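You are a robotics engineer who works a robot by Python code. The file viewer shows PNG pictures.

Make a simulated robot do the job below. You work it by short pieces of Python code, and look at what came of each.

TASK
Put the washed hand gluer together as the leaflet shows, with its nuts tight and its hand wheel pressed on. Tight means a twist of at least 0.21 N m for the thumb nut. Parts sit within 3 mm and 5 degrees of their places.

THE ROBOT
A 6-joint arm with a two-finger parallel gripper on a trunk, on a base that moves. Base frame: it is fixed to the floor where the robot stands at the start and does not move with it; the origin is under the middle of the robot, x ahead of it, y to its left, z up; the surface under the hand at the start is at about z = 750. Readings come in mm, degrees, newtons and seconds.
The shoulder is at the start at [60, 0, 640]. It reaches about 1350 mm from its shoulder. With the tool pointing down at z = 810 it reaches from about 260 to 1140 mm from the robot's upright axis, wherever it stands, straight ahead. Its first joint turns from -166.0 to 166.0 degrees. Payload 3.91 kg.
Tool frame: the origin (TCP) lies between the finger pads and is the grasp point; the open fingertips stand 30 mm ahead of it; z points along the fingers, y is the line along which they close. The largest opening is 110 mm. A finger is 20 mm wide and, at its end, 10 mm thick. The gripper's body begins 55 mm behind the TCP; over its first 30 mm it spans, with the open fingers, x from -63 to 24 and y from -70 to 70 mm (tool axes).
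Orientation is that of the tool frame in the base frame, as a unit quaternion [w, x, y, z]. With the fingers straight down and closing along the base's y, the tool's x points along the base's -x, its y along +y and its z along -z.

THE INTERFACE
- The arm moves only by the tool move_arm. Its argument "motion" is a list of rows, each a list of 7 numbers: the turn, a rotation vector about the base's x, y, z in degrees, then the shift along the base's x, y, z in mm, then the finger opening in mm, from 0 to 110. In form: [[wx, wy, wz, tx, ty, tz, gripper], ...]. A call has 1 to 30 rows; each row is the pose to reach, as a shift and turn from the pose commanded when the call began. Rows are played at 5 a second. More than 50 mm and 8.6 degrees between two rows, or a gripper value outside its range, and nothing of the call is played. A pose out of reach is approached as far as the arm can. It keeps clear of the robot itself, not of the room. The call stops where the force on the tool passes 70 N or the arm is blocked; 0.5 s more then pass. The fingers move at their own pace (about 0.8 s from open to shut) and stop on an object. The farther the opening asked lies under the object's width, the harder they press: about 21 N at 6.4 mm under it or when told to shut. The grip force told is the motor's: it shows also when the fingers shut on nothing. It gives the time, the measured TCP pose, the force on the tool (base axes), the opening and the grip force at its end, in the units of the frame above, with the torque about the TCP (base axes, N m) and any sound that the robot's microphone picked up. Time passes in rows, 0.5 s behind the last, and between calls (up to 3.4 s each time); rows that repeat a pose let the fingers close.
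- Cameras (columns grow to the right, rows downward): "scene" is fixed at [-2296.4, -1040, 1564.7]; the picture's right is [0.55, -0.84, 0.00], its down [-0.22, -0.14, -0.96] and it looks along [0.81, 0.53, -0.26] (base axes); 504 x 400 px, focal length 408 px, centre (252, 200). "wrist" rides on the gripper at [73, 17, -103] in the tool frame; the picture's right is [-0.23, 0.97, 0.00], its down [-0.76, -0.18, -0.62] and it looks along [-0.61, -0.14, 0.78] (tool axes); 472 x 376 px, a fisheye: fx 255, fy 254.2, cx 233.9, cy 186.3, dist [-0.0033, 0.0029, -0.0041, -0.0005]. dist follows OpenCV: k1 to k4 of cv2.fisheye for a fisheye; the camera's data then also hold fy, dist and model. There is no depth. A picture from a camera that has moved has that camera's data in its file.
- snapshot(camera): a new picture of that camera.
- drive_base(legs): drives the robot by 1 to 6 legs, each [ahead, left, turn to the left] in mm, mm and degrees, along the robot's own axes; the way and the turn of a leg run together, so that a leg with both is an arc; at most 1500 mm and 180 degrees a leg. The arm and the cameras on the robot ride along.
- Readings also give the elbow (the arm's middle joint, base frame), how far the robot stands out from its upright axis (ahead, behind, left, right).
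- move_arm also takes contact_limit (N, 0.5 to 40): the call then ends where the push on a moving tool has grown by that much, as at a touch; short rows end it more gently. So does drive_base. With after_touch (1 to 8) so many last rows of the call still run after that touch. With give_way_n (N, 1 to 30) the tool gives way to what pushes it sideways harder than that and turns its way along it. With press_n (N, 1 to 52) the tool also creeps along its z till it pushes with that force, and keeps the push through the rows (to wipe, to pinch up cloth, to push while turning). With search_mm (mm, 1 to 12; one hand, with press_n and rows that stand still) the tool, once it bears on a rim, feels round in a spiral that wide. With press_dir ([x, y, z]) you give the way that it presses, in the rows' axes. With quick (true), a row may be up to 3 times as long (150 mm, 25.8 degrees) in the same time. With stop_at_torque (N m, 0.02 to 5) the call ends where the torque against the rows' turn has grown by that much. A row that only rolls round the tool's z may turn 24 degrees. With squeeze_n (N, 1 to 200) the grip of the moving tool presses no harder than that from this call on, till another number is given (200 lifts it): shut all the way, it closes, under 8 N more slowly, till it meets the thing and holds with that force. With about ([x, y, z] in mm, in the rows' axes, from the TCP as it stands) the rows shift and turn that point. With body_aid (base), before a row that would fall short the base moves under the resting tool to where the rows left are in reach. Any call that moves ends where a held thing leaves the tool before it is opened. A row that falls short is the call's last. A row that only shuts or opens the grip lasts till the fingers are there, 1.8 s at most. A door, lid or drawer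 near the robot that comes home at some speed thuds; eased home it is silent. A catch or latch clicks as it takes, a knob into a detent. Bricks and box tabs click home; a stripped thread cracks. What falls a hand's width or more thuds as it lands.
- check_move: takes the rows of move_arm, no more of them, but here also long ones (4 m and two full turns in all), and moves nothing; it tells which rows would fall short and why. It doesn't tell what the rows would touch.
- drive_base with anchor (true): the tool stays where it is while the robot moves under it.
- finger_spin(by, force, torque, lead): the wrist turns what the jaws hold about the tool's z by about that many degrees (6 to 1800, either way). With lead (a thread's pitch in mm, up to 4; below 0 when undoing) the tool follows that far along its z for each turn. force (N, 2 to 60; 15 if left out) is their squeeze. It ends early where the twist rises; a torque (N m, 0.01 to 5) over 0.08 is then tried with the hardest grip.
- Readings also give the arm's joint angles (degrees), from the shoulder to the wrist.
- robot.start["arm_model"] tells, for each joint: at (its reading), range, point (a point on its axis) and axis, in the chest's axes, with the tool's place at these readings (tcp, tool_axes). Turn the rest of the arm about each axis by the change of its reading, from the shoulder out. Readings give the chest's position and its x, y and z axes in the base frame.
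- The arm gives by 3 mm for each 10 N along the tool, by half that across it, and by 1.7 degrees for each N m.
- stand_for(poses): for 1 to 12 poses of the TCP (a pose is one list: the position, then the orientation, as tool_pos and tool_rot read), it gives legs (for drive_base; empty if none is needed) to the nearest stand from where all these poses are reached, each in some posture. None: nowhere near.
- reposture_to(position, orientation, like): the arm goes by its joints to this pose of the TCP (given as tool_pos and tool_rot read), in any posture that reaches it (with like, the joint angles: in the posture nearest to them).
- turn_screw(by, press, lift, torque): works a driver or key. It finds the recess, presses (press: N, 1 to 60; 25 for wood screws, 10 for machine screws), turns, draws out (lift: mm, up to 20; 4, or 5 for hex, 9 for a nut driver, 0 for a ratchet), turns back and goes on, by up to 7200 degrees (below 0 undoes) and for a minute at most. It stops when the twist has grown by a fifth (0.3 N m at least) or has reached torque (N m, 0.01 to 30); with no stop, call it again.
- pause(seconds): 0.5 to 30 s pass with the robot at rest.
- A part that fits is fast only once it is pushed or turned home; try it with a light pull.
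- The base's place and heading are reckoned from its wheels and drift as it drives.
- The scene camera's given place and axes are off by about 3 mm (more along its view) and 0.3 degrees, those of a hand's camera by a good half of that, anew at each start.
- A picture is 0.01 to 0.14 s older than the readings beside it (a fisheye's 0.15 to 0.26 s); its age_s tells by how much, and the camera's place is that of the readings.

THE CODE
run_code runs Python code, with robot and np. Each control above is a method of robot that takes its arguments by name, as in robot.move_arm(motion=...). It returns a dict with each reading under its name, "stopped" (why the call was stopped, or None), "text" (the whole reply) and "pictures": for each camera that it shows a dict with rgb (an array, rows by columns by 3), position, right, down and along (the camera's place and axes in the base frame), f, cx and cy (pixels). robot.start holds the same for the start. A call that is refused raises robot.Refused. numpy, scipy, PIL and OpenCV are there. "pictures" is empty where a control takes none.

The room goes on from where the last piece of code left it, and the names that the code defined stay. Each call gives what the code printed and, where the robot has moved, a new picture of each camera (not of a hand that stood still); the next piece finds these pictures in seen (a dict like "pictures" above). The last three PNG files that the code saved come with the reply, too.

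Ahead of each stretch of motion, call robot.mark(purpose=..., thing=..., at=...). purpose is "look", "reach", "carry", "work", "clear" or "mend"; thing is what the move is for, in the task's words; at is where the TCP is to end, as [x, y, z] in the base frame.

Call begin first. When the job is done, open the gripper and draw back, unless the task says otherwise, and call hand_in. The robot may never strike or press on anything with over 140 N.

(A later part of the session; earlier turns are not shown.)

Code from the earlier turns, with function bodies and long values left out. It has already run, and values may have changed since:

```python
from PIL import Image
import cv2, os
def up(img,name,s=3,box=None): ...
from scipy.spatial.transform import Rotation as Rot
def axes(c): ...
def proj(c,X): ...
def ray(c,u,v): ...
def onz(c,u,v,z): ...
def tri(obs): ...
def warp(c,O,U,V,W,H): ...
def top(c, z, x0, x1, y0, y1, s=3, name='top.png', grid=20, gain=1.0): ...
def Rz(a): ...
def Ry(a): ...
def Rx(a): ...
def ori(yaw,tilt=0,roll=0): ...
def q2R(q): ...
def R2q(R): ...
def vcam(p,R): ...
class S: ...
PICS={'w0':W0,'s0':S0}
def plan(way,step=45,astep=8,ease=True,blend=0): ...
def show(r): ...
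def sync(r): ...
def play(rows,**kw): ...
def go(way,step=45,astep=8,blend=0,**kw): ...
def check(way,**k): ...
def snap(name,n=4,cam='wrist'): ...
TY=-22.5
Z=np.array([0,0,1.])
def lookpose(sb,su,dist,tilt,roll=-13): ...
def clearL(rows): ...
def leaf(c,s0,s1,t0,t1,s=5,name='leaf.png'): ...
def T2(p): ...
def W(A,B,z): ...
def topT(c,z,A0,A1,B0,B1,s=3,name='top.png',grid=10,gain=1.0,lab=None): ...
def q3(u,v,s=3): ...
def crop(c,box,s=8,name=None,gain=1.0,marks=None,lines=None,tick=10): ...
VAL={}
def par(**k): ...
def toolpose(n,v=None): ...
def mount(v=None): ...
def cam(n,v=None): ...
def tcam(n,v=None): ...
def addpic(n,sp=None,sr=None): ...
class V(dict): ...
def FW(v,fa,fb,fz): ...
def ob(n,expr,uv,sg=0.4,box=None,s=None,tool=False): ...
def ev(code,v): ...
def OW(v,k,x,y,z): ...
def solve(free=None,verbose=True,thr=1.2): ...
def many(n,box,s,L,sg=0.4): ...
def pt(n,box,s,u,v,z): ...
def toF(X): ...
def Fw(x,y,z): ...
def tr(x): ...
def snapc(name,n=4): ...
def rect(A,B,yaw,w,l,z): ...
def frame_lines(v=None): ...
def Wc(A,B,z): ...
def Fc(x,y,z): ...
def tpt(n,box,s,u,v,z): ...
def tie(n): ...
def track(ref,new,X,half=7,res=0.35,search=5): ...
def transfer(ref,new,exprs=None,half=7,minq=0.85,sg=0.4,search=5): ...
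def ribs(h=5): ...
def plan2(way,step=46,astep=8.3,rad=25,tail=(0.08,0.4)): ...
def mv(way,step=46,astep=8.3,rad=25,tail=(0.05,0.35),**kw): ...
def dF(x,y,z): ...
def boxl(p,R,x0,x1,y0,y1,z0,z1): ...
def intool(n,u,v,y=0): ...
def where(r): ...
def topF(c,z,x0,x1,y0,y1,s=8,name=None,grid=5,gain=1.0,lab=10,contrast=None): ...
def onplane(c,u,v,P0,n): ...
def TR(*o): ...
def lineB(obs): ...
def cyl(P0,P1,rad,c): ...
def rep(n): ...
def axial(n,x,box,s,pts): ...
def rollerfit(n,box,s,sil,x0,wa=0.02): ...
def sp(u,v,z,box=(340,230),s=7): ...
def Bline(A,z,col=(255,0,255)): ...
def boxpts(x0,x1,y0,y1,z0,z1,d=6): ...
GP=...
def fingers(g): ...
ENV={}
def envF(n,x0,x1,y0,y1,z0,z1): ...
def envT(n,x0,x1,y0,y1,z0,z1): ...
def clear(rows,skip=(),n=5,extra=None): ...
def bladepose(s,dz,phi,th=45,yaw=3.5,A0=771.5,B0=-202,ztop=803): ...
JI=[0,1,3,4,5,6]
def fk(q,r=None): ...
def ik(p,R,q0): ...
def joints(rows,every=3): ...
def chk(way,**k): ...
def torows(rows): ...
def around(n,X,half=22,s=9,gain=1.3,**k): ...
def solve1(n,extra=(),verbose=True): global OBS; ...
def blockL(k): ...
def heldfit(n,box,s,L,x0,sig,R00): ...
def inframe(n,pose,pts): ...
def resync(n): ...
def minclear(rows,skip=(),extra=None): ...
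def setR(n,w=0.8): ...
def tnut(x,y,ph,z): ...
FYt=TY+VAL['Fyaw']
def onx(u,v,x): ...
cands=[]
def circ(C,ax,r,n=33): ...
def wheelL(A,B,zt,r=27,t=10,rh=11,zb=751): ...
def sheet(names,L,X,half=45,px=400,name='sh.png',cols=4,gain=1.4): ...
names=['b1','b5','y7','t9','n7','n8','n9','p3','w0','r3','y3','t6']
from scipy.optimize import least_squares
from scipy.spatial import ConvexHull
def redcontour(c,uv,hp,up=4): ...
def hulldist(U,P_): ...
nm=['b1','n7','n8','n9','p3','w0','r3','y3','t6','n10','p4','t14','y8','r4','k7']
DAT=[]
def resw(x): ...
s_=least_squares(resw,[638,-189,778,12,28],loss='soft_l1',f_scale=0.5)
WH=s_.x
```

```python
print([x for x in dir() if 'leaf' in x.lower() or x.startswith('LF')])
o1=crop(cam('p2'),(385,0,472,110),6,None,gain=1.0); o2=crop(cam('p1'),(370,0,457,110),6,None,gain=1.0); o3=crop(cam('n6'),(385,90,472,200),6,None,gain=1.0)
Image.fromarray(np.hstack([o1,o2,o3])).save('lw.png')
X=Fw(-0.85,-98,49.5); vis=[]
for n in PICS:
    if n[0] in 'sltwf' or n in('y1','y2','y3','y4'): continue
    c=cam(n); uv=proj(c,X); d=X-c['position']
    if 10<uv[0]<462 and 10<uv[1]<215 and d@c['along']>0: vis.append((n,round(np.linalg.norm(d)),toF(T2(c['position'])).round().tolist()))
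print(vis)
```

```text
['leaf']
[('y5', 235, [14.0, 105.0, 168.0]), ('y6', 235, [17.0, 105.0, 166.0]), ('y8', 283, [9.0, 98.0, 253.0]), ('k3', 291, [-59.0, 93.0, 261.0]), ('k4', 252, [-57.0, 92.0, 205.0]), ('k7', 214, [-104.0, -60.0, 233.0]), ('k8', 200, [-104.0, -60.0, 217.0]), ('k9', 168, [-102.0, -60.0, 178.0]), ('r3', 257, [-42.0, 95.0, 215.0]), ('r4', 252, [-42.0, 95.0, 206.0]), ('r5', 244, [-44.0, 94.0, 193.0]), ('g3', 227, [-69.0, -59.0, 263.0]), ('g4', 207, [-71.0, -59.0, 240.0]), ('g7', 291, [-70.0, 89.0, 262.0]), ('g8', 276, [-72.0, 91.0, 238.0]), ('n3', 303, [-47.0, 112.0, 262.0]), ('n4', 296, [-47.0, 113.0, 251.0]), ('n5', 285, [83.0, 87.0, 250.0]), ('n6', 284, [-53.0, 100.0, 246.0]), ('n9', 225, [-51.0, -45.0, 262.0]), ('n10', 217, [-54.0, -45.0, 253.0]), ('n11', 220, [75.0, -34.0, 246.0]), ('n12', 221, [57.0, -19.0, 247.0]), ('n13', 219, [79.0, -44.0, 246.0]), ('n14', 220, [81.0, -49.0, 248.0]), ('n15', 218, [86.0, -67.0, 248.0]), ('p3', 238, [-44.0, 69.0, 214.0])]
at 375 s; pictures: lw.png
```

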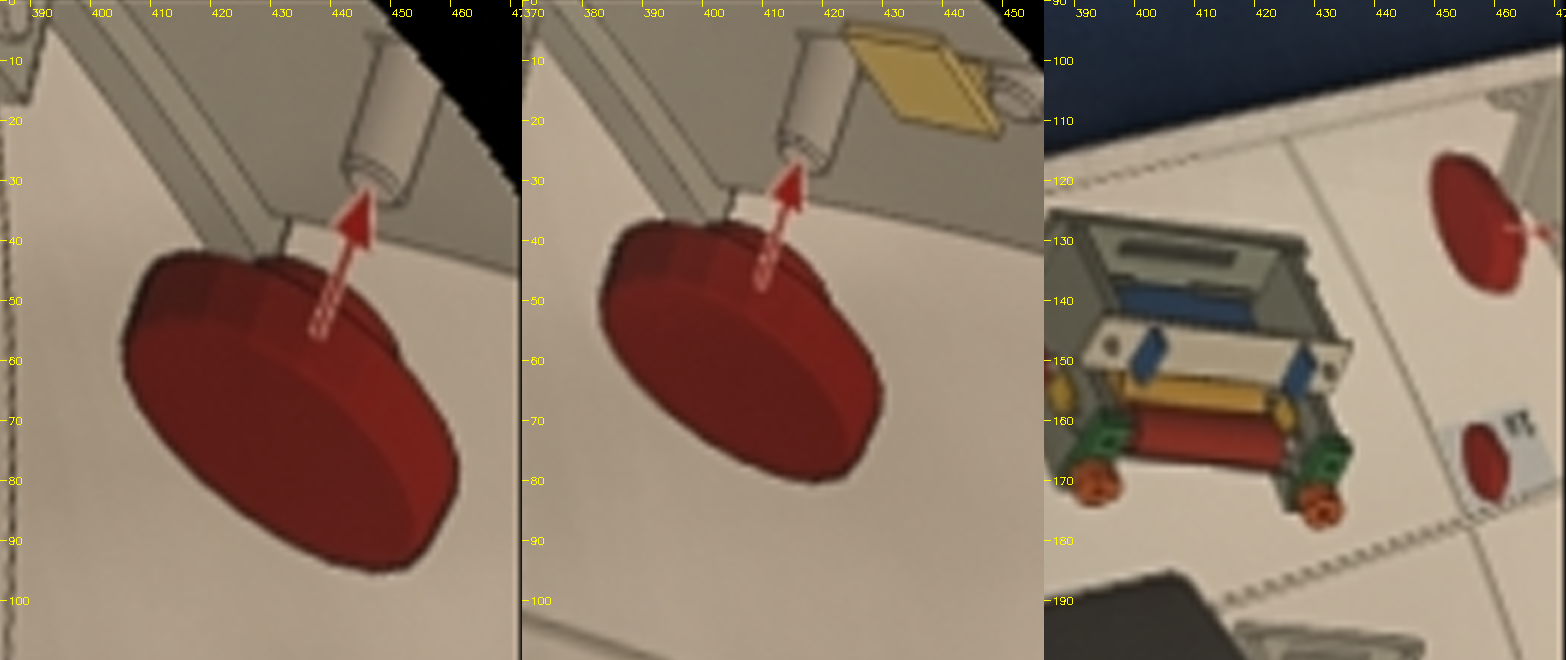

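```python
def rectleaf(n,box,s,pts):
    c=cam(n); src=[]; 
    for u,v in pts:
        d=ray(c,box[0]+u/s,box[1]+v/s); src.append(d)
    src=np.array(src); m=src.mean(0); m/=np.linalg.norm(m); e1=np.cross(m,Z); e1/=np.linalg.norm(e1); e2=np.cross(m,e1)
    xy=np.c_[src@e1/(src@m),src@e2/(src@m)]
    ab=np.array([[-57.1,75.6],[-57.1,-75.6],[13.6,75.6],[13.6,-75.6]])
    H=cv2.getPerspectiveTransform(ab.astype(np.float32),xy.astype(np.float32))
    sc=6; aa,bb=np.meshgrid(60-np.arange(150*sc)/sc,20-np.arange(150*sc)/sc,indexing='ij')
    q=np.stack([aa,bb,np.ones_like(aa)],-1)@H.T; q=q[...,:2]/q[...,2:]
    X=c['position']+100*(m+q[...,:1]*e1+q[...,1:]*e2); uv=proj(c,X.reshape(-1,3)).reshape(aa.shape+(2,)).astype(np.float32)
    im=cv2.remap(np.clip(c['rgb'],0,255).astype(np.uint8),uv[...,0],uv[...,1],cv2.INTER_CUBIC); ov=im.copy()
    for y in range(-120,20,10): cv2.line(ov,((20-y)*sc,0),((20-y)*sc,900),(0,255,255),1); [cv2.putText(o,str(y),((20-y)*sc+2,12),0,0.4,(0,0,255),1) for o in(im,ov)]
    for x in range(-80,60,10): cv2.line(ov,(0,(60-x)*sc),(900,(60-x)*sc),(0,255,255),1); [cv2.putText(o,str(x),(2,(60-x)*sc-2),0,0.4,(0,0,255),1) for o in(im,ov)]
    return cv2.addWeighted(im,0.8,ov,0.2,0)
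Image.fromarray(rectleaf('n4',(290,110),7,[(476,124),(137,284),(561,274),(208,440)])).save('lr.png')
def stubL(b0=-82,b1=-103,a_=-0.85,z=49.5,r=5): return [circ(Fw(a_,b1,z),dF(0,1,0),r),circ(Fw(a_,b0,z),dF(0,1,0),r)]
sheet(['k7','k8','k9','n9','n11','n15','g3','g4'],None,Fw(-0.85,-92,49.5),half=25,name='sh0.png')
sheet(['k7','k8','k9','n9','n11','n15','g3','g4'],stubL(),Fw(-0.85,-92,49.5),half=25,name='sh1.png')
```

```text
at 375 s; pictures: lr.png, sh0.png, sh1.png
```

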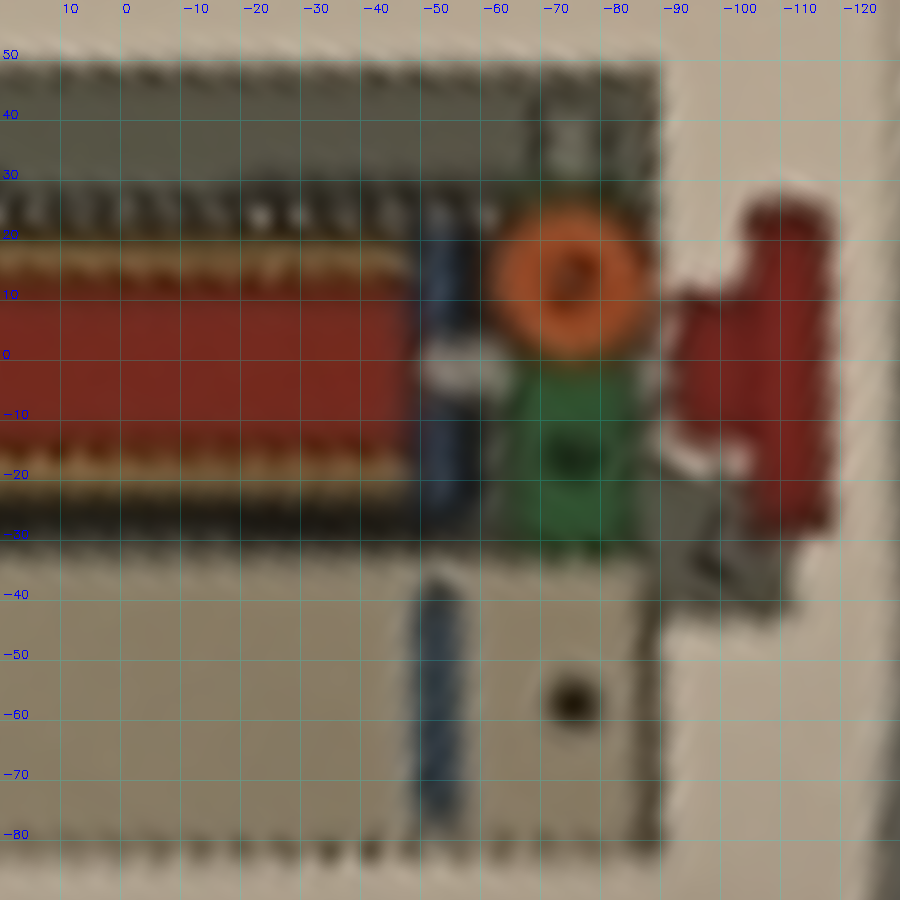

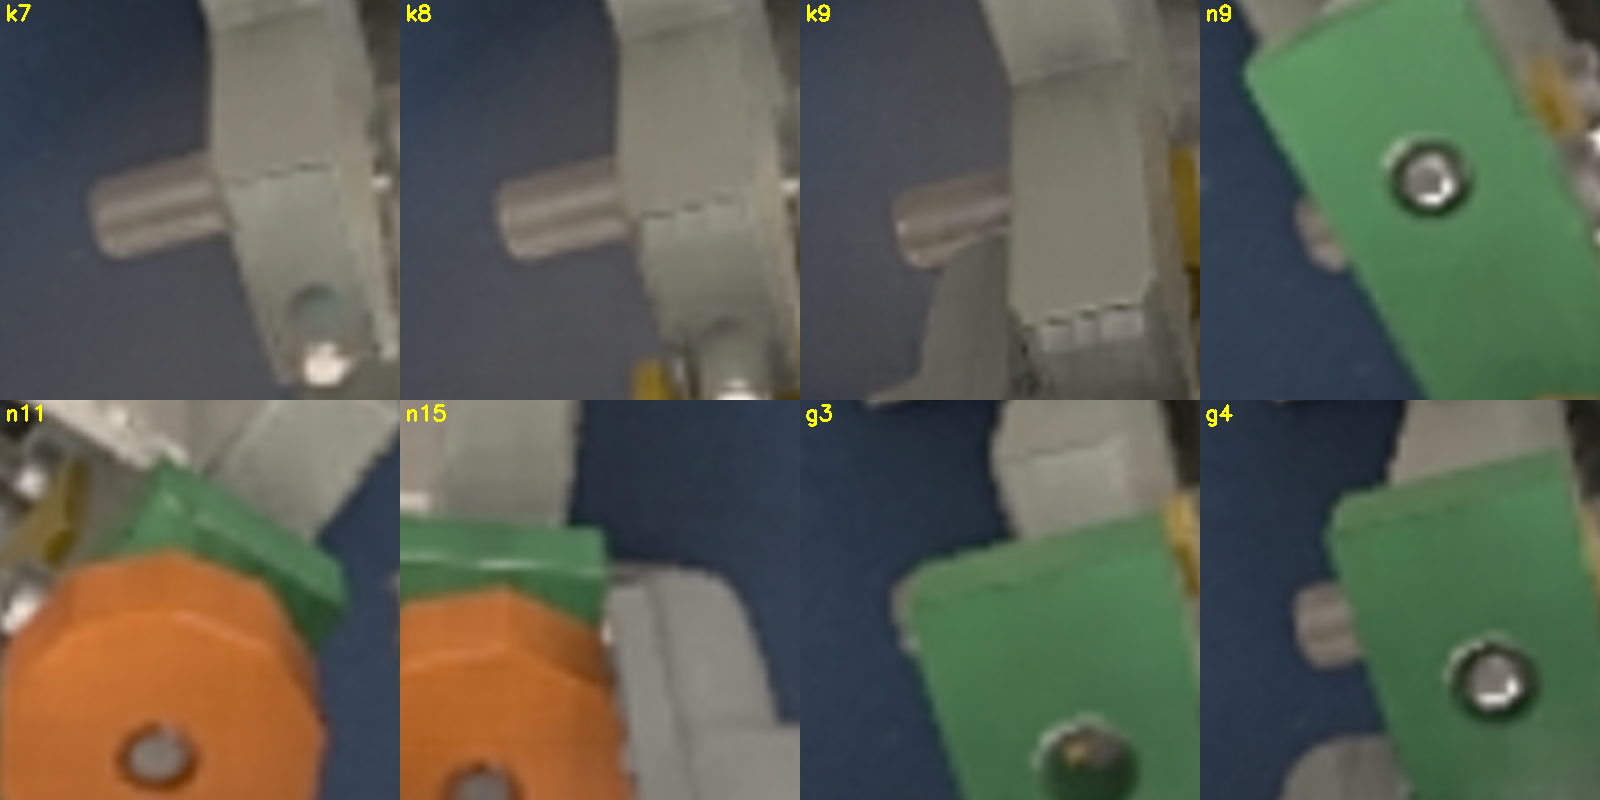

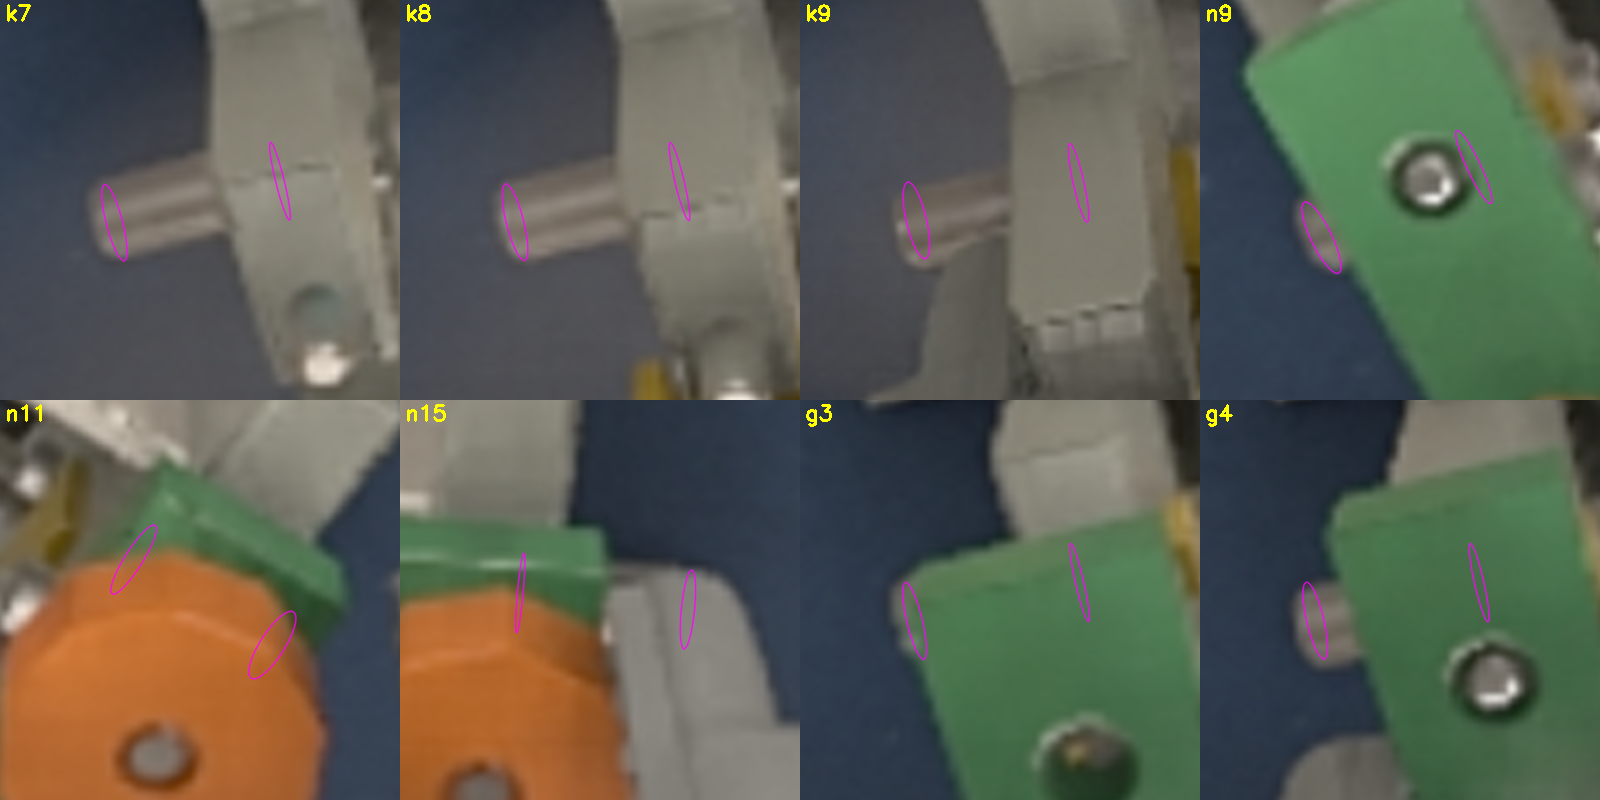

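```python
print([ (j.get('range'),j.get('at')) for j in robot.start['arm_model']['joints']] if 'joints' in robot.start['arm_model'] else robot.start['arm_model'])
Q=GP['copper'][0]; 
for x in np.unique((Q[:,0]/10).round()*10): m=np.abs(Q[:,0]-x)<5; print(x,Q[m,2].max().round(1),Q[m,2].min().round(1),end=' | ')
topT(cam('w0'),755,560,850,-480,-60,s=2.8,name='tw.png',grid=20,gain=1.3)
topT(cam('n7'),755,560,850,-480,-60,s=2.8,name='tw2.png',grid=20,gain=1.3)
topT(cam('n12'),755,400,850,-620,-60,s=2.1,name='tw3.png',grid=20,gain=1.3)
```

```text
{'at': [40.16, 2.96, 0.0, 88.34, 0.03, 88.6, -40.16], 'range': [[-164.0, 164.0], [-84.0, 118.0], [0.0, 0.0], [2.0, 147.0], [-164.0, 164.0], [-115.0, 115.0], [-172.0, 172.0]], 'point': [[-1.3, 0.7, -149.3], [-1.8, 1.0, 0.7], [4.8, -4.7, 178.3], [55.3, -47.7, 590.5], [189.8, -161.2, 633.3], [474.1, -401.1, 626.0], [474.4, -401.3, 556.0]], 'axis': [[0.0027, -0.0015, -1.0], [0.6449, 0.7642, 0.0006], [0.0, 0.0, 0.0], [0.6449, 0.7642, 0.0006], [0.7641, -0.6448, -0.0196], [0.645, 0.7642, 0.0012], [0.0044, -0.0022, -1.0]], 'slides': [False, False, False, False, False, False, False], 'tcp': [475.0, -401.6, 421.0], 'tool_axes': [[-1.0, 0.0, -0.0044], [0.0, 1.0, -0.0022], [0.0044, -0.0022, -1.0]]}
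-140.0 -93.1 -93.1 | -130.0 -69.9 -95.2 | -120.0 -40.9 -99.3 | -110.0 -29.2 -103.4 | -100.0 -33.3 -107.5 | -90.0 -37.4 -109.6 | -80.0 -39.5 -113.7 | -70.0 -43.6 -102.0 | -60.0 -47.7 -73.0 |
at 375 s; pictures: tw.png, tw2.png, tw3.png
```

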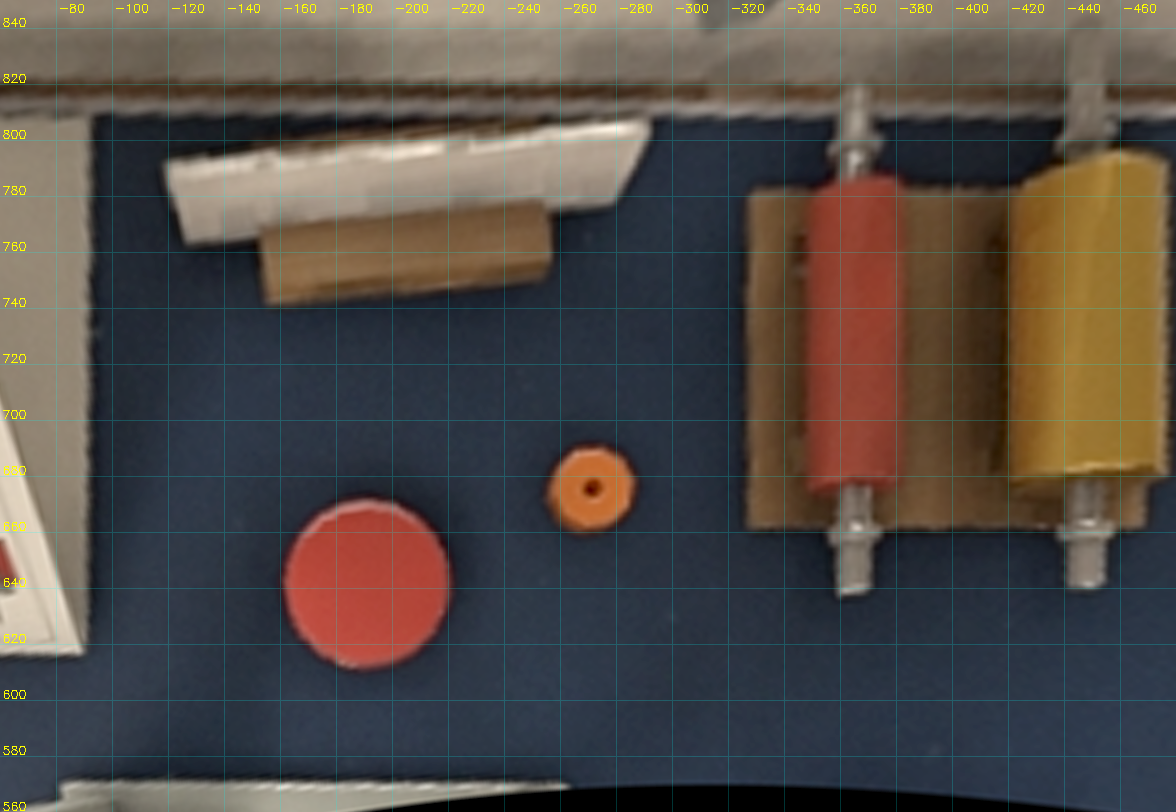

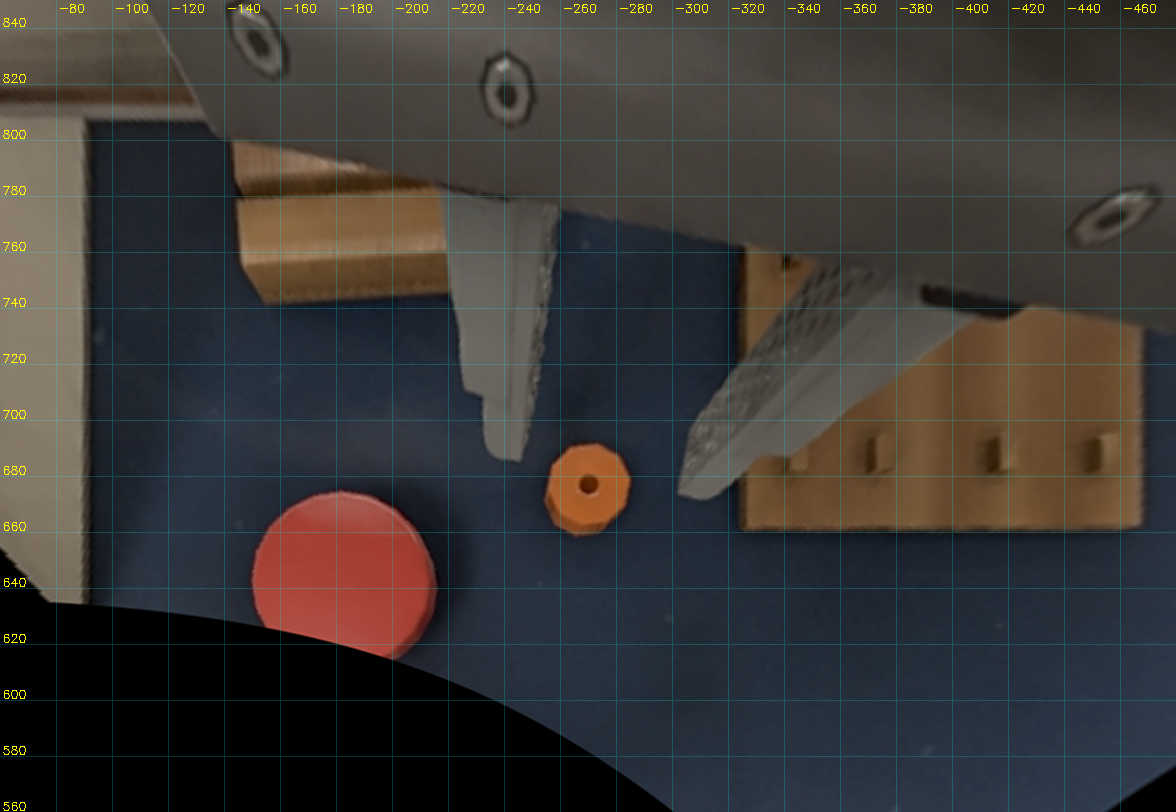

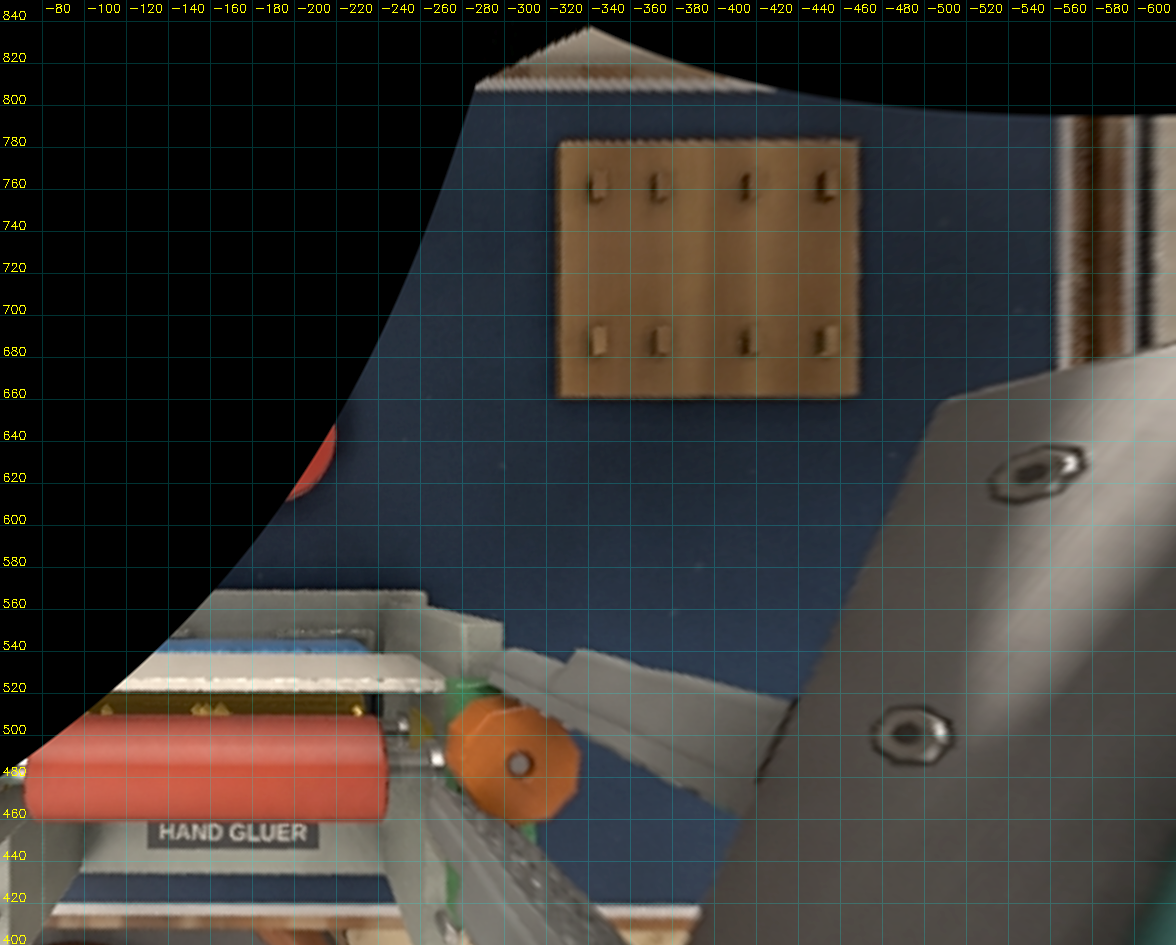

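```python
ENV['holder']=(np.array([742.,-258,750]),np.array([792.,-148,774]))
ENV['cradle']=(np.array([659.,-470,750]),np.array([785.,-322,757])); ENV['pegs']=(np.array([676.,-460,750]),np.array([770.,-338,767]))
ENV['plateF']=(np.array([439.,-260,828]),np.array([489.5,-84,833])); ENV['guides']=(np.array([444.,-228,828]),np.array([485.,-116,848]))
ENV['stub']=(np.array([515.,-277.5,805]),np.array([526.,-253,816])); ENV['lugR']=(np.array([478.,-284,751]),np.array([504.,-260,757]))
ENV.pop('wheel',None)
WC=W(WH[0],WH[1],768.6); DG=20
def Rpick(psi,th): return ori(TY+psi,-th)
def Rplace(th,phi): return Rot.from_rotvec(np.radians(phi)*dF(0,1,0)).as_matrix()@ori(FYt+90,90-th)
q0=np.array(S.last['joint angles'])[JI]
for th in (22,24,26):
    for psi in (-70,-60,-50):
        R=Rpick(psi,th); p=WC-R[:,2]*DG; print(th,psi,np.round(ik(p,R,q0)),end=' '); clear([(p,R,70)],n=4)
for th in (22,24,26):
    for phi in (-30,-15,0,15,30):
        R=Rplace(th,phi); p=Fw(-0.85,-111.5,49.5)-R[:,2]*DG; p2=p+dF(0,-35,0)
        qs=np.array([55,0,105,-70,105,-20.]); print(th,phi,T2(R[:,2]*100),np.round(ik(p2,R,qs)),end=' '); clear([(p,R,66)],n=3)
print((Rpick(-60,24).T@-Z).round(3),(Rplace(24,15).T@dF(0,1,0)).round(3))
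```

```text
22 -70 [ 48.  13. 106.  16.  77.  39.] clearances [('fingers', 'table', 5.1, 0), ('body', 'highR', 17.1, 0), ('copper', 'cradle', 17.8, 0), ('copper', 'table', 21.7, 0)] of 1
22 -60 [ 47.  14. 105.  13.  79.  31.] clearances [('fingers', 'table', 5.1, 0), ('copper', 'cradle', 19.1, 0), ('body', 'highR', 20.1, 0), ('copper', 'table', 21.7, 0)] of 1
22 -50 [ 46.  15. 104.  10.  81.  23.] clearances [('fingers', 'table', 5.1, 0), ('copper', 'holder', 5.2, 0), ('copper', 'table', 21.7, 0), ('body', 'highR', 23.8, 0)] of 1
24 -70 [ 48.  14. 106.  17.  78.  38.] clearances [('fingers', 'table', 4.9, 0), ('copper', 'cradle', 14.3, 0), ('body', 'highR', 17.1, 0), ('copper', 'table', 17.5, 0)] of 1
24 -60 [ 47.  15. 105.  14.  81.  30.] clearances [('fingers', 'table', 4.9, 0), ('copper', 'cradle', 15.9, 0), ('copper', 'table', 17.5, 0), ('body', 'highR', 20.1, 0)] of 1
24 -50 [ 46.  15. 104.  10.  83.  23.] clearances [('copper', 'holder', 4.6, 0), ('fingers', 'table', 4.9, 0), ('copper', 'table', 17.5, 0), ('copper', 'cradle', 22.3, 0)] of 1
26 -70 [ 49.  14. 106.  18.  80.  37.] clearances [('fingers', 'table', 4.7, 0), ('copper', 'cradle', 11.5, 0), ('copper', 'table', 13.2, 0), ('body', 'highR', 17.2, 0)] of 1
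26 -60 [ 48.  15. 104.  15.  83.  30.] clearances [('fingers', 'table', 4.7, 0), ('copper', 'table', 13.2, 0), ('copper', 'cradle', 13.4, 0), ('copper', 'pegs', 18.4, 0)] of 1
26 -50 [ 47.  16. 103.  11.  85.  23.] clearances [('copper', 'holder', 4.6, 0), ('fingers', 'table', 4.7, 0), ('copper', 'table', 13.2, 0), ('copper', 'cradle', 19.5, 0)] of 1
22 -30 [ 18.9  92.7 -32.4] [  75.   19.  109. -132.  253.    6.] clearances [('cam', 'table', 13.1, 0), ('fingers', 'lowR', 16.5, 0), ('fingers', 'highR', 16.6, 0)] of 1
22 -15 [  9.9  92.7 -36.2] [  74.   20.  108.   44.  108. -160.] clearances [('cam', 'table', 14.4, 0), ('fingers', 'lowR', 16.5, 0), ('fingers', 'highR', 16.6, 0)] of 1
22 0 [  0.2  92.7 -37.5] [  72.   21.  106.   40.  111. -146.] clearances [('fingers', 'plateF', 16.0, 0), ('fingers', 'lowR', 16.5, 0), ('fingers', 'highR', 16.6, 0)] of 1
22 15 [ -9.5  92.7 -36.2] [  71.   22.  104.   36.  114. -133.] clearances [('fingers', 'plateF', 10.4, 0), ('fingers', 'lowR', 16.5, 0), ('fingers', 'highR', 16.5, 0)] of 1
22 30 [-18.5  92.8 -32.4] [  70.   23.  103.   34.  118. -120.] clearances [('fingers', 'plateF', 10.5, 0), ('fingers', 'highR', 16.5, 0), ('fingers', 'lowR', 17.1, 0)] of 1
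24 -30 [ 20.5  91.3 -35.2] [  75.   18.  110. -132.  255.    6.] clearances [('fingers', 'lowR', 16.3, 0), ('fingers', 'highR', 16.4, 0), ('cam', 'table', 17.7, 0)] of 1
24 -15 [ 10.7  91.3 -39.3] [  74.   19.  108.   43.  107. -160.] clearances [('fingers', 'lowR', 16.3, 0), ('fingers', 'highR', 16.4, 0), ('cam', 'table', 19.5, 0)] of 1
24 0 [  0.2  91.4 -40.7] [  72.   20.  106.   39.  109. -146.] clearances [('fingers', 'plateF', 16.2, 0), ('fingers', 'lowR', 16.3, 0), ('fingers', 'highR', 16.4, 0)] of 1
24 15 [-10.3  91.4 -39.3] [  71.   21.  104.   35.  113. -133.] clearances [('fingers', 'plateF', 10.3, 0), ('fingers', 'lowR', 16.3, 0), ('fingers', 'highR', 16.3, 0)] of 1
24 30 [-20.1  91.4 -35.2] [  70.   23.  102.   32.  117. -120.] clearances [('fingers', 'plateF', 10.3, 0), ('fingers', 'highR', 16.3, 0), ('fingers', 'lowR', 16.8, 0)] of 1
26 -30 [ 22.1  89.8 -38. ] [  75.   18.  110. -132. -103.    7.] clearances [('fingers', 'lowR', 16.1, 0), ('fingers', 'highR', 16.2, 0), ('fingers', 'lugR', 20.2, 0)] of 1
26 -15 [ 11.5  89.9 -42.3] [  74.   18.  108.   43.  105. -159.] clearances [('fingers', 'lowR', 16.1, 0), ('fingers', 'highR', 16.3, 0), ('fingers', 'blade', 21.4, 0)] of 1
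26 0 [  0.2  89.9 -43.8] [  72.   19.  106.   38.  108. -146.] clearances [('fingers', 'lowR', 16.1, 0), ('fingers', 'highR', 16.3, 0), ('fingers', 'plateF', 16.5, 0)] of 1
26 15 [-11.2  89.9 -42.3] [  71.   21.  104.   34.  112. -133.] clearances [('fingers', 'plateF', 10.2, 0), ('fingers', 'lowR', 16.1, 0), ('fingers', 'highR', 16.2, 0)] of 1
26 30 [-21.7  89.9 -38. ] [  69.   23.  102.   31.  116. -120.] clearances [('fingers', 'plateF', 10.1, 0), ('fingers', 'highR', 16.1, 0), ('fingers', 'lowR', 16.6, 0)] of 1
[-0.4  0.   0.9] [-0.4 -0.   0.9]
at 375 s; pictures: none, as the robot has not moved
```

```python
TH=24; DG=20.5
RW=Rpick(-62,TH); pW=WC-RW[:,2]*DG; pWh=pW-RW[:,2]*42
g0=S.g; S.g=54
way=[(S.p+Z*25,None,54),(S.p+Z*70+dF(5,0,0),None,58),(W(570,-185,935),Rpick(-75,8),70),(pWh+Z*45+W(-3,0,0),RW,72),(pWh,None,72)]
rows=plan2(way,rad=16); dense=plan2(way,step=6,rad=16); S.g=g0
m=minclear(dense[8:]); minclear(dense[:8]); joints(rows)
print(robot.check_move(motion=torows(rows))['text'],len(rows))
```

```text
clearances [('fingers', 'rroll', 18.3, 0), ('fingers', 'nutR', 21.3, 26), ('fingers', 'highR', 25.0, 30), ('fingers', 'barR', 25.7, 27), ('fingers', 'blade', 27.9, 29)] of 47
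clearances [('fingers', 'plateF', 1.0, 0), ('fingers', 'rroll', 1.3, 0), ('fingers', 'guides', 5.2, 1), ('fingers', 'yroll', 7.9, 0), ('copper', 'barR', 29.2, 0)] of 8
1 [ 47.7 -12.3 120.1  -0.3  72.3  65.2]
4 [ 47.   -0.4 106.    6.9  80.5  48.1]
7 [48.5 13.7 99.8 13.8 86.5 32.7]
9 [ 48.5  14.3 100.9  13.9  84.8  32.3]
every row is in reach 9
at 375 s; pictures: scene, wrist
```

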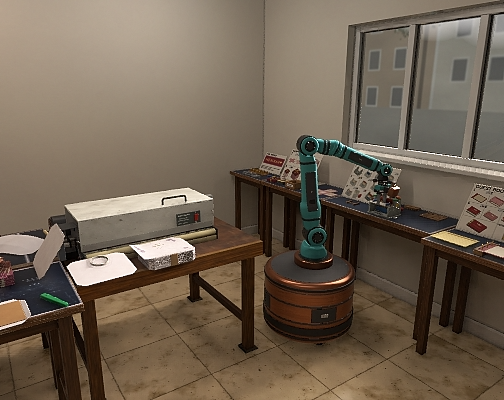

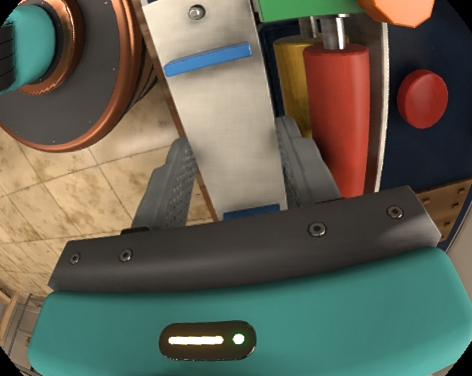

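```python
robot.mark(purpose='clear',thing='feed table',at=(S.p+Z*45).tolist())
r=play([(S.p,S.R,54)])
if abs(r['finger_gap']-54)<2.5 and not r['stopped']:
    p0=S.p.copy(); R0_=S.R.copy()
    first=[(p0+Z*8,R0_,54),(p0+Z*35,R0_,54)]
    S.p=p0+Z*35
    way=[(p0+Z*72+dF(5,0,0),None,54),(W(570,-185,937),Rpick(-75,8),66),(pWh+Z*45+W(-3,0,0),RW,72),(pWh,None,72)]
    rows=first+plan2(way,rad=16); S.p=p0
    robot.mark(purpose='reach',thing='hand wheel',at=pWh.tolist())
    r=play(rows); S.last=robot.pause(seconds=0.5); snapc('h1')
    crop(cam('h1'),(150,40,320,210),6,'h1b.png',gain=1.3,lines=wheelL(WH[0],WH[1],775.3,r=27.6,t=13.5)[:2])
```

```text
t 375.3 pos [ 362.8 -334.9  857.7] yaw -112.8 z [-0.003, 0.001, -1.0] F [-0.7, -0.3, -0.5] T [-0.01, 0.02, 0.02] gap 54.3 gf 0.1 stopped None
   | mean force: [0.26, -0.15, 0.32]
   | joints allow a turn about the tool's z of: [100.0, -230.0]
t 377.9 pos [ 519.7 -447.2  824.1] yaw -84.2 z [-0.037, 0.405, -0.913] F [-0.1, 0.2, -0.1] T [-0.01, 0.0, -0.03] gap 72.1 gf 0.1 stopped None
   | joints allow a turn about the tool's z of: [140.0, -200.0]
h1 cmd [ 651.2 -211.9  825.7] read [ 652.8 -215.4  825. ] drot [0.15, -0.27, 0.26]
at 378 s; pictures: scene, wrist, h1b.png
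```

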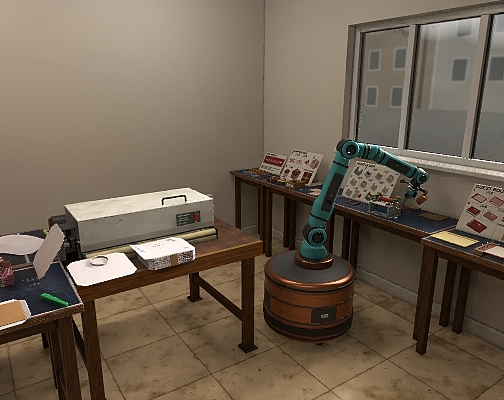

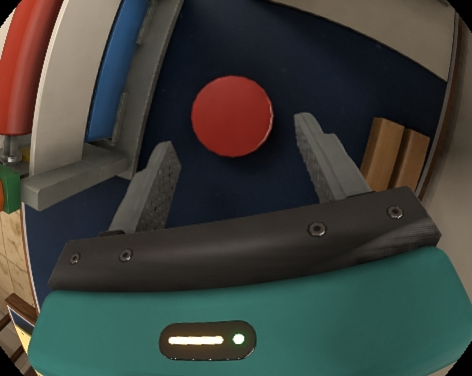

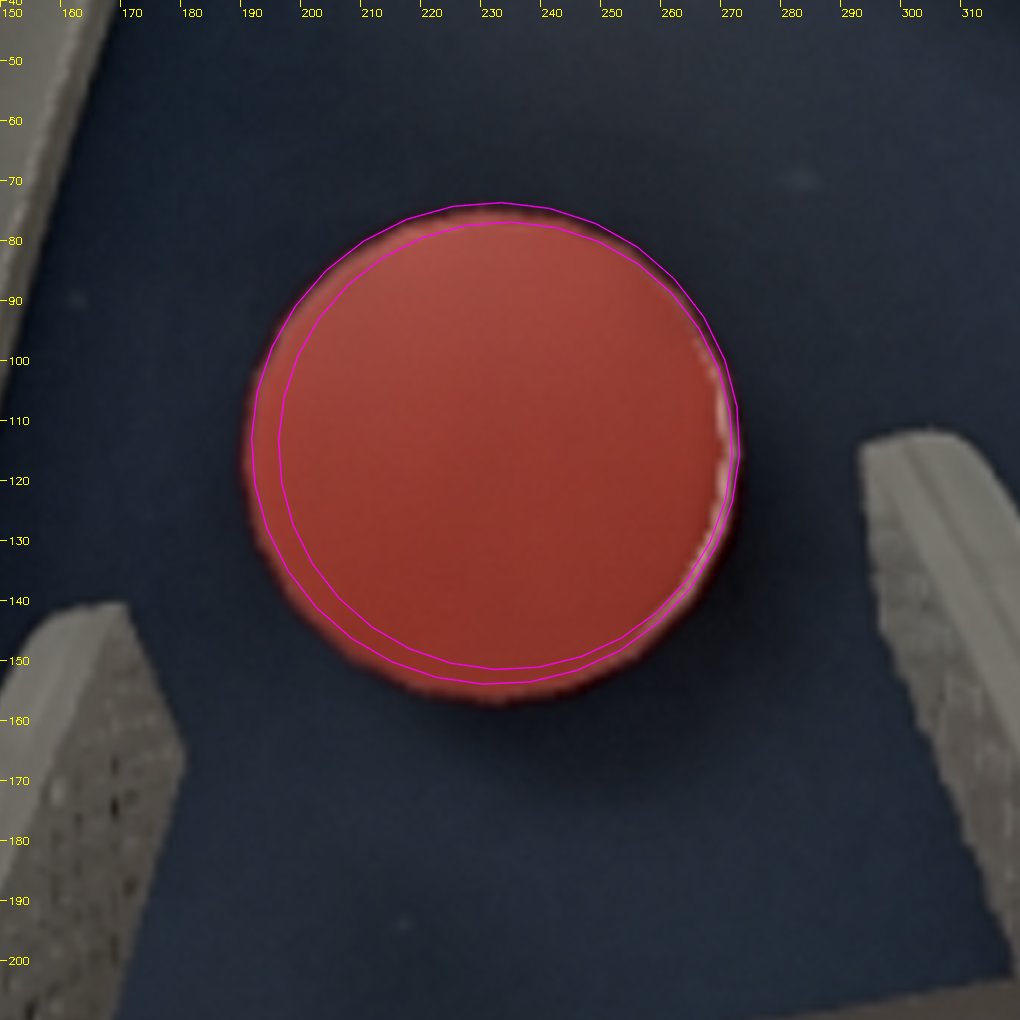

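```python
from scipy.ndimage import map_coordinates,gaussian_filter1d
def edgepts(c,cen,r0,r1,angs):
    Y=c['rgb']@[0.6,0.3,0.1]; out=[]
    rr=np.arange(r0,r1,0.1)
    for t in np.radians(angs):
        v=map_coordinates(Y,[cen[1]+rr*np.sin(t),cen[0]+rr*np.cos(t)],order=3,mode='nearest'); g=-np.gradient(gaussian_filter1d(v,4)); i=np.argmax(g)
        out.append([cen[0]+rr[i]*np.cos(t),cen[1]+rr[i]*np.sin(t)])
    return np.array(out)
E=edgepts(PICS['h1'],(231.7,116),36,46,np.arange(0,360,6))
c=cam('h1'); p,R=toolpose('h1')
for zt in (775.3,776.5,778):
    Pp=np.array([onz(c,u,v,zt) for u,v in E]); f=least_squares(lambda x:np.hypot(Pp[:,0]-x[0],Pp[:,1]-x[1])-x[2],[*Pp[:,:2].mean(0),27.5],loss='soft_l1',f_scale=0.2)
    C=np.array([*f.x[:2],zt]); print(zt,T2(C),round(f.x[2],2),'mid in tool',(R.T@(C-Z*6.7-p)).round(1),np.abs(f.fun).mean().round(2))
print(T2(S.last['tool_pos']))
```

```text
775.3 [ 639.1 -190.8  775.3] 27.77 mid in tool [ 2.7 -0.6 63. ] 0.16
776.5 [ 639.3 -190.8  776.5] 27.57 mid in tool [ 3.1 -0.5 61.8] 0.16
778 [ 639.4 -190.8  778. ] 27.33 mid in tool [ 3.7 -0.4 60.5] 0.16
[ 651.2 -214.2  824.2]
at 378 s; pictures: none, as the robot has not moved
```

```python
setR('h1',0.8)
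pg=S.p+RW@np.array([2.7,-0.6,42.0])
robot.mark(purpose='reach',thing='hand wheel',at=pg.tolist())
r=play([(S.p+(pg-S.p)*0.6,RW,70),(pg,RW,66)],contact_limit=6)
if not r['stopped']:
    r=play([(S.p,S.R,35)]); S.last=robot.pause(seconds=0.5); print(S.last['mean force'],S.last['finger_gap']); snapc('h2')
    crop(cam('h2'),(150,60,320,230),6,'h2b.png',gain=1.3)
```

```text
t 380.6 pos [ 518.1 -427.2  787. ] yaw -84.8 z [-0.034, 0.404, -0.914] F [-0.1, -0.4, 0.1] T [0.0, -0.02, 0.04] gap 66.0 gf 0.1 stopped None
   | joints allow a turn about the tool's z of: [140.0, -200.0]
t 381.2 pos [ 518.3 -427.2  786.8] yaw -84.9 z [-0.033, 0.404, -0.914] F [0.2, -0.1, 1.6] T [0.01, -0.02, 0.02] gap 54.2 gf 20.8 stopped None
   | mean force: [0.02, 0.34, 0.07]
   | joints allow a turn about the tool's z of: [140.0, -200.0]
[-0.67, 0.33, 1.49] 54.2
h2 cmd [ 641.5 -194.9  788.4] read [ 642.8 -196.8  787. ] drot [-0.05, -0.24, -0.35]
at 382 s; pictures: scene, wrist, h2b.png
```

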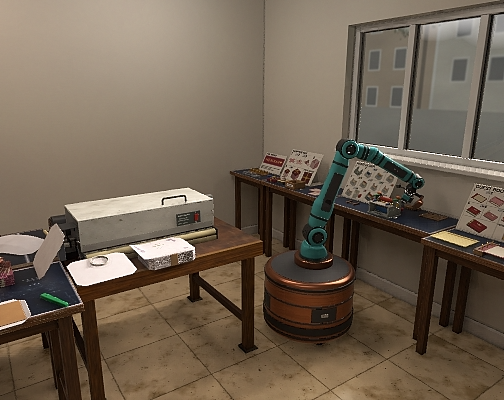

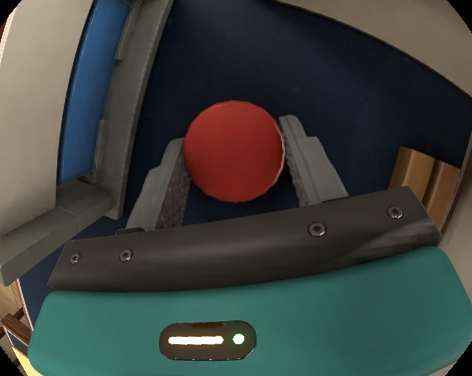

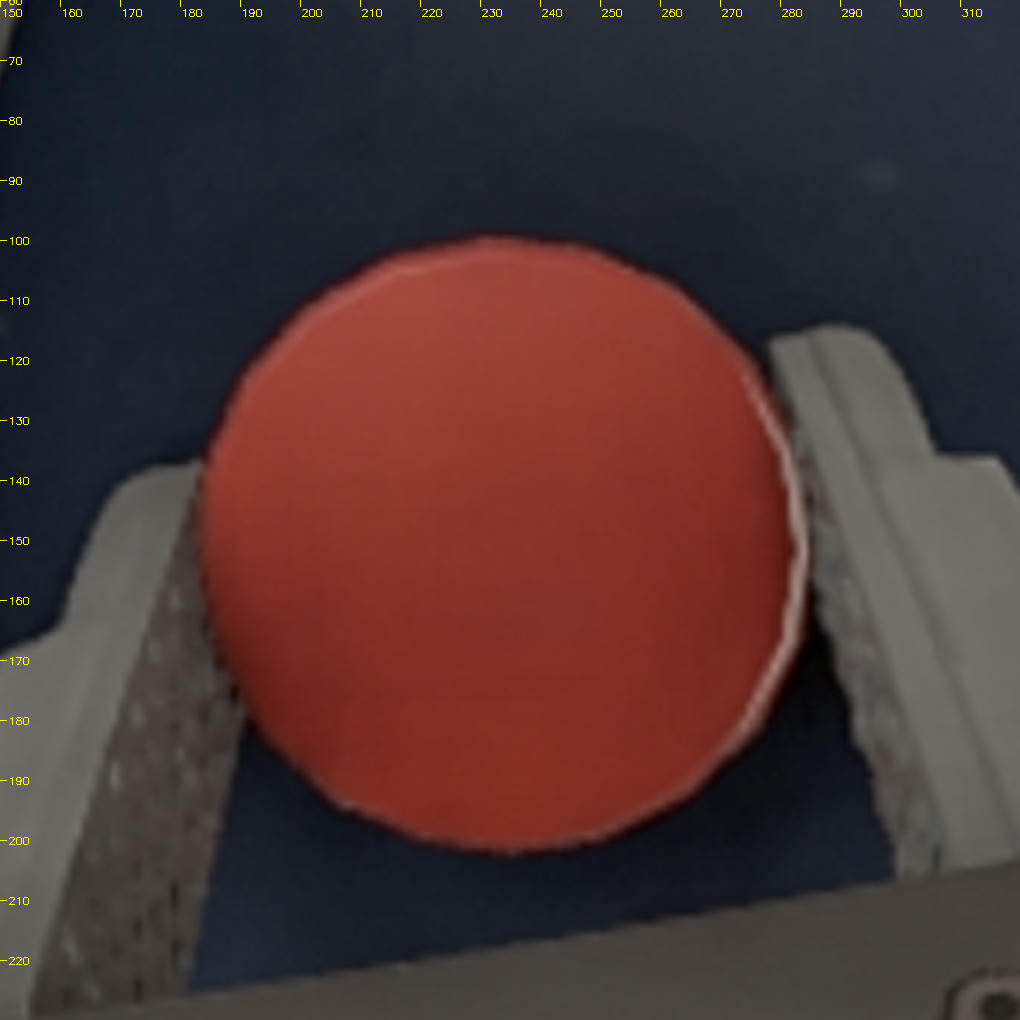

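```python
p,R=toolpose('h2'); R=Rot.from_matrix([R,q2R(S.last['tool_rot'])]).mean().as_matrix(); AXW=R.T@-Z; print('bore dir in tool',AXW.round(4),np.degrees(np.arctan2(-AXW[0],AXW[2])))
def wheelfit(n,ax,x0=(0,0,14),r=27.75,t=13.5,cen=(233.6,150.5),angs=None,sign=1):
    ct=tcam(n); E=edgepts(PICS[n],cen,46,56,np.r_[np.arange(25,150,5),np.arange(200,320,5)] if angs is None else angs)
    def res(x): C=np.array(x[:3]); return hulldist(proj(ct,np.array(circ(C,ax,r,72)+circ(C+ax*t,ax,r,72))),E)
    f=least_squares(res,x0,loss='soft_l1',f_scale=0.3); return f.x,np.abs(f.fun).mean()
for r_ in (27.5,27.75,28):
    Ct,e=wheelfit('h2',AXW,r=r_); print(r_,Ct.round(2),(Ct+AXW*6.75).round(2),e.round(2),T2(p+R@Ct))
Ct,e=wheelfit('h2',AXW,r=27.75)
crop(tcam('h2'),(150,60,320,230),6,'h2b.png',gain=1.3,lines=[circ(Ct,AXW,27.75),circ(Ct+AXW*13.5,AXW,27.75)])
```

```text
bore dir in tool [-0.4 -0.   0.9] 23.928424859372402
27.5 [ 2.8  0.3 12.6] [ 0.1  0.2 18.8] 0.26 [ 639.5 -189.9  776.6]
27.75 [ 2.2  0.1 13.7] [-0.6  0.1 19.9] 0.26 [ 639.4 -190.1  775.4]
28 [ 1.6 -0.  14.7] [-1.2 -0.  20.9] 0.26 [ 639.4 -190.3  774.1]
at 382 s; pictures: h2b.png
```

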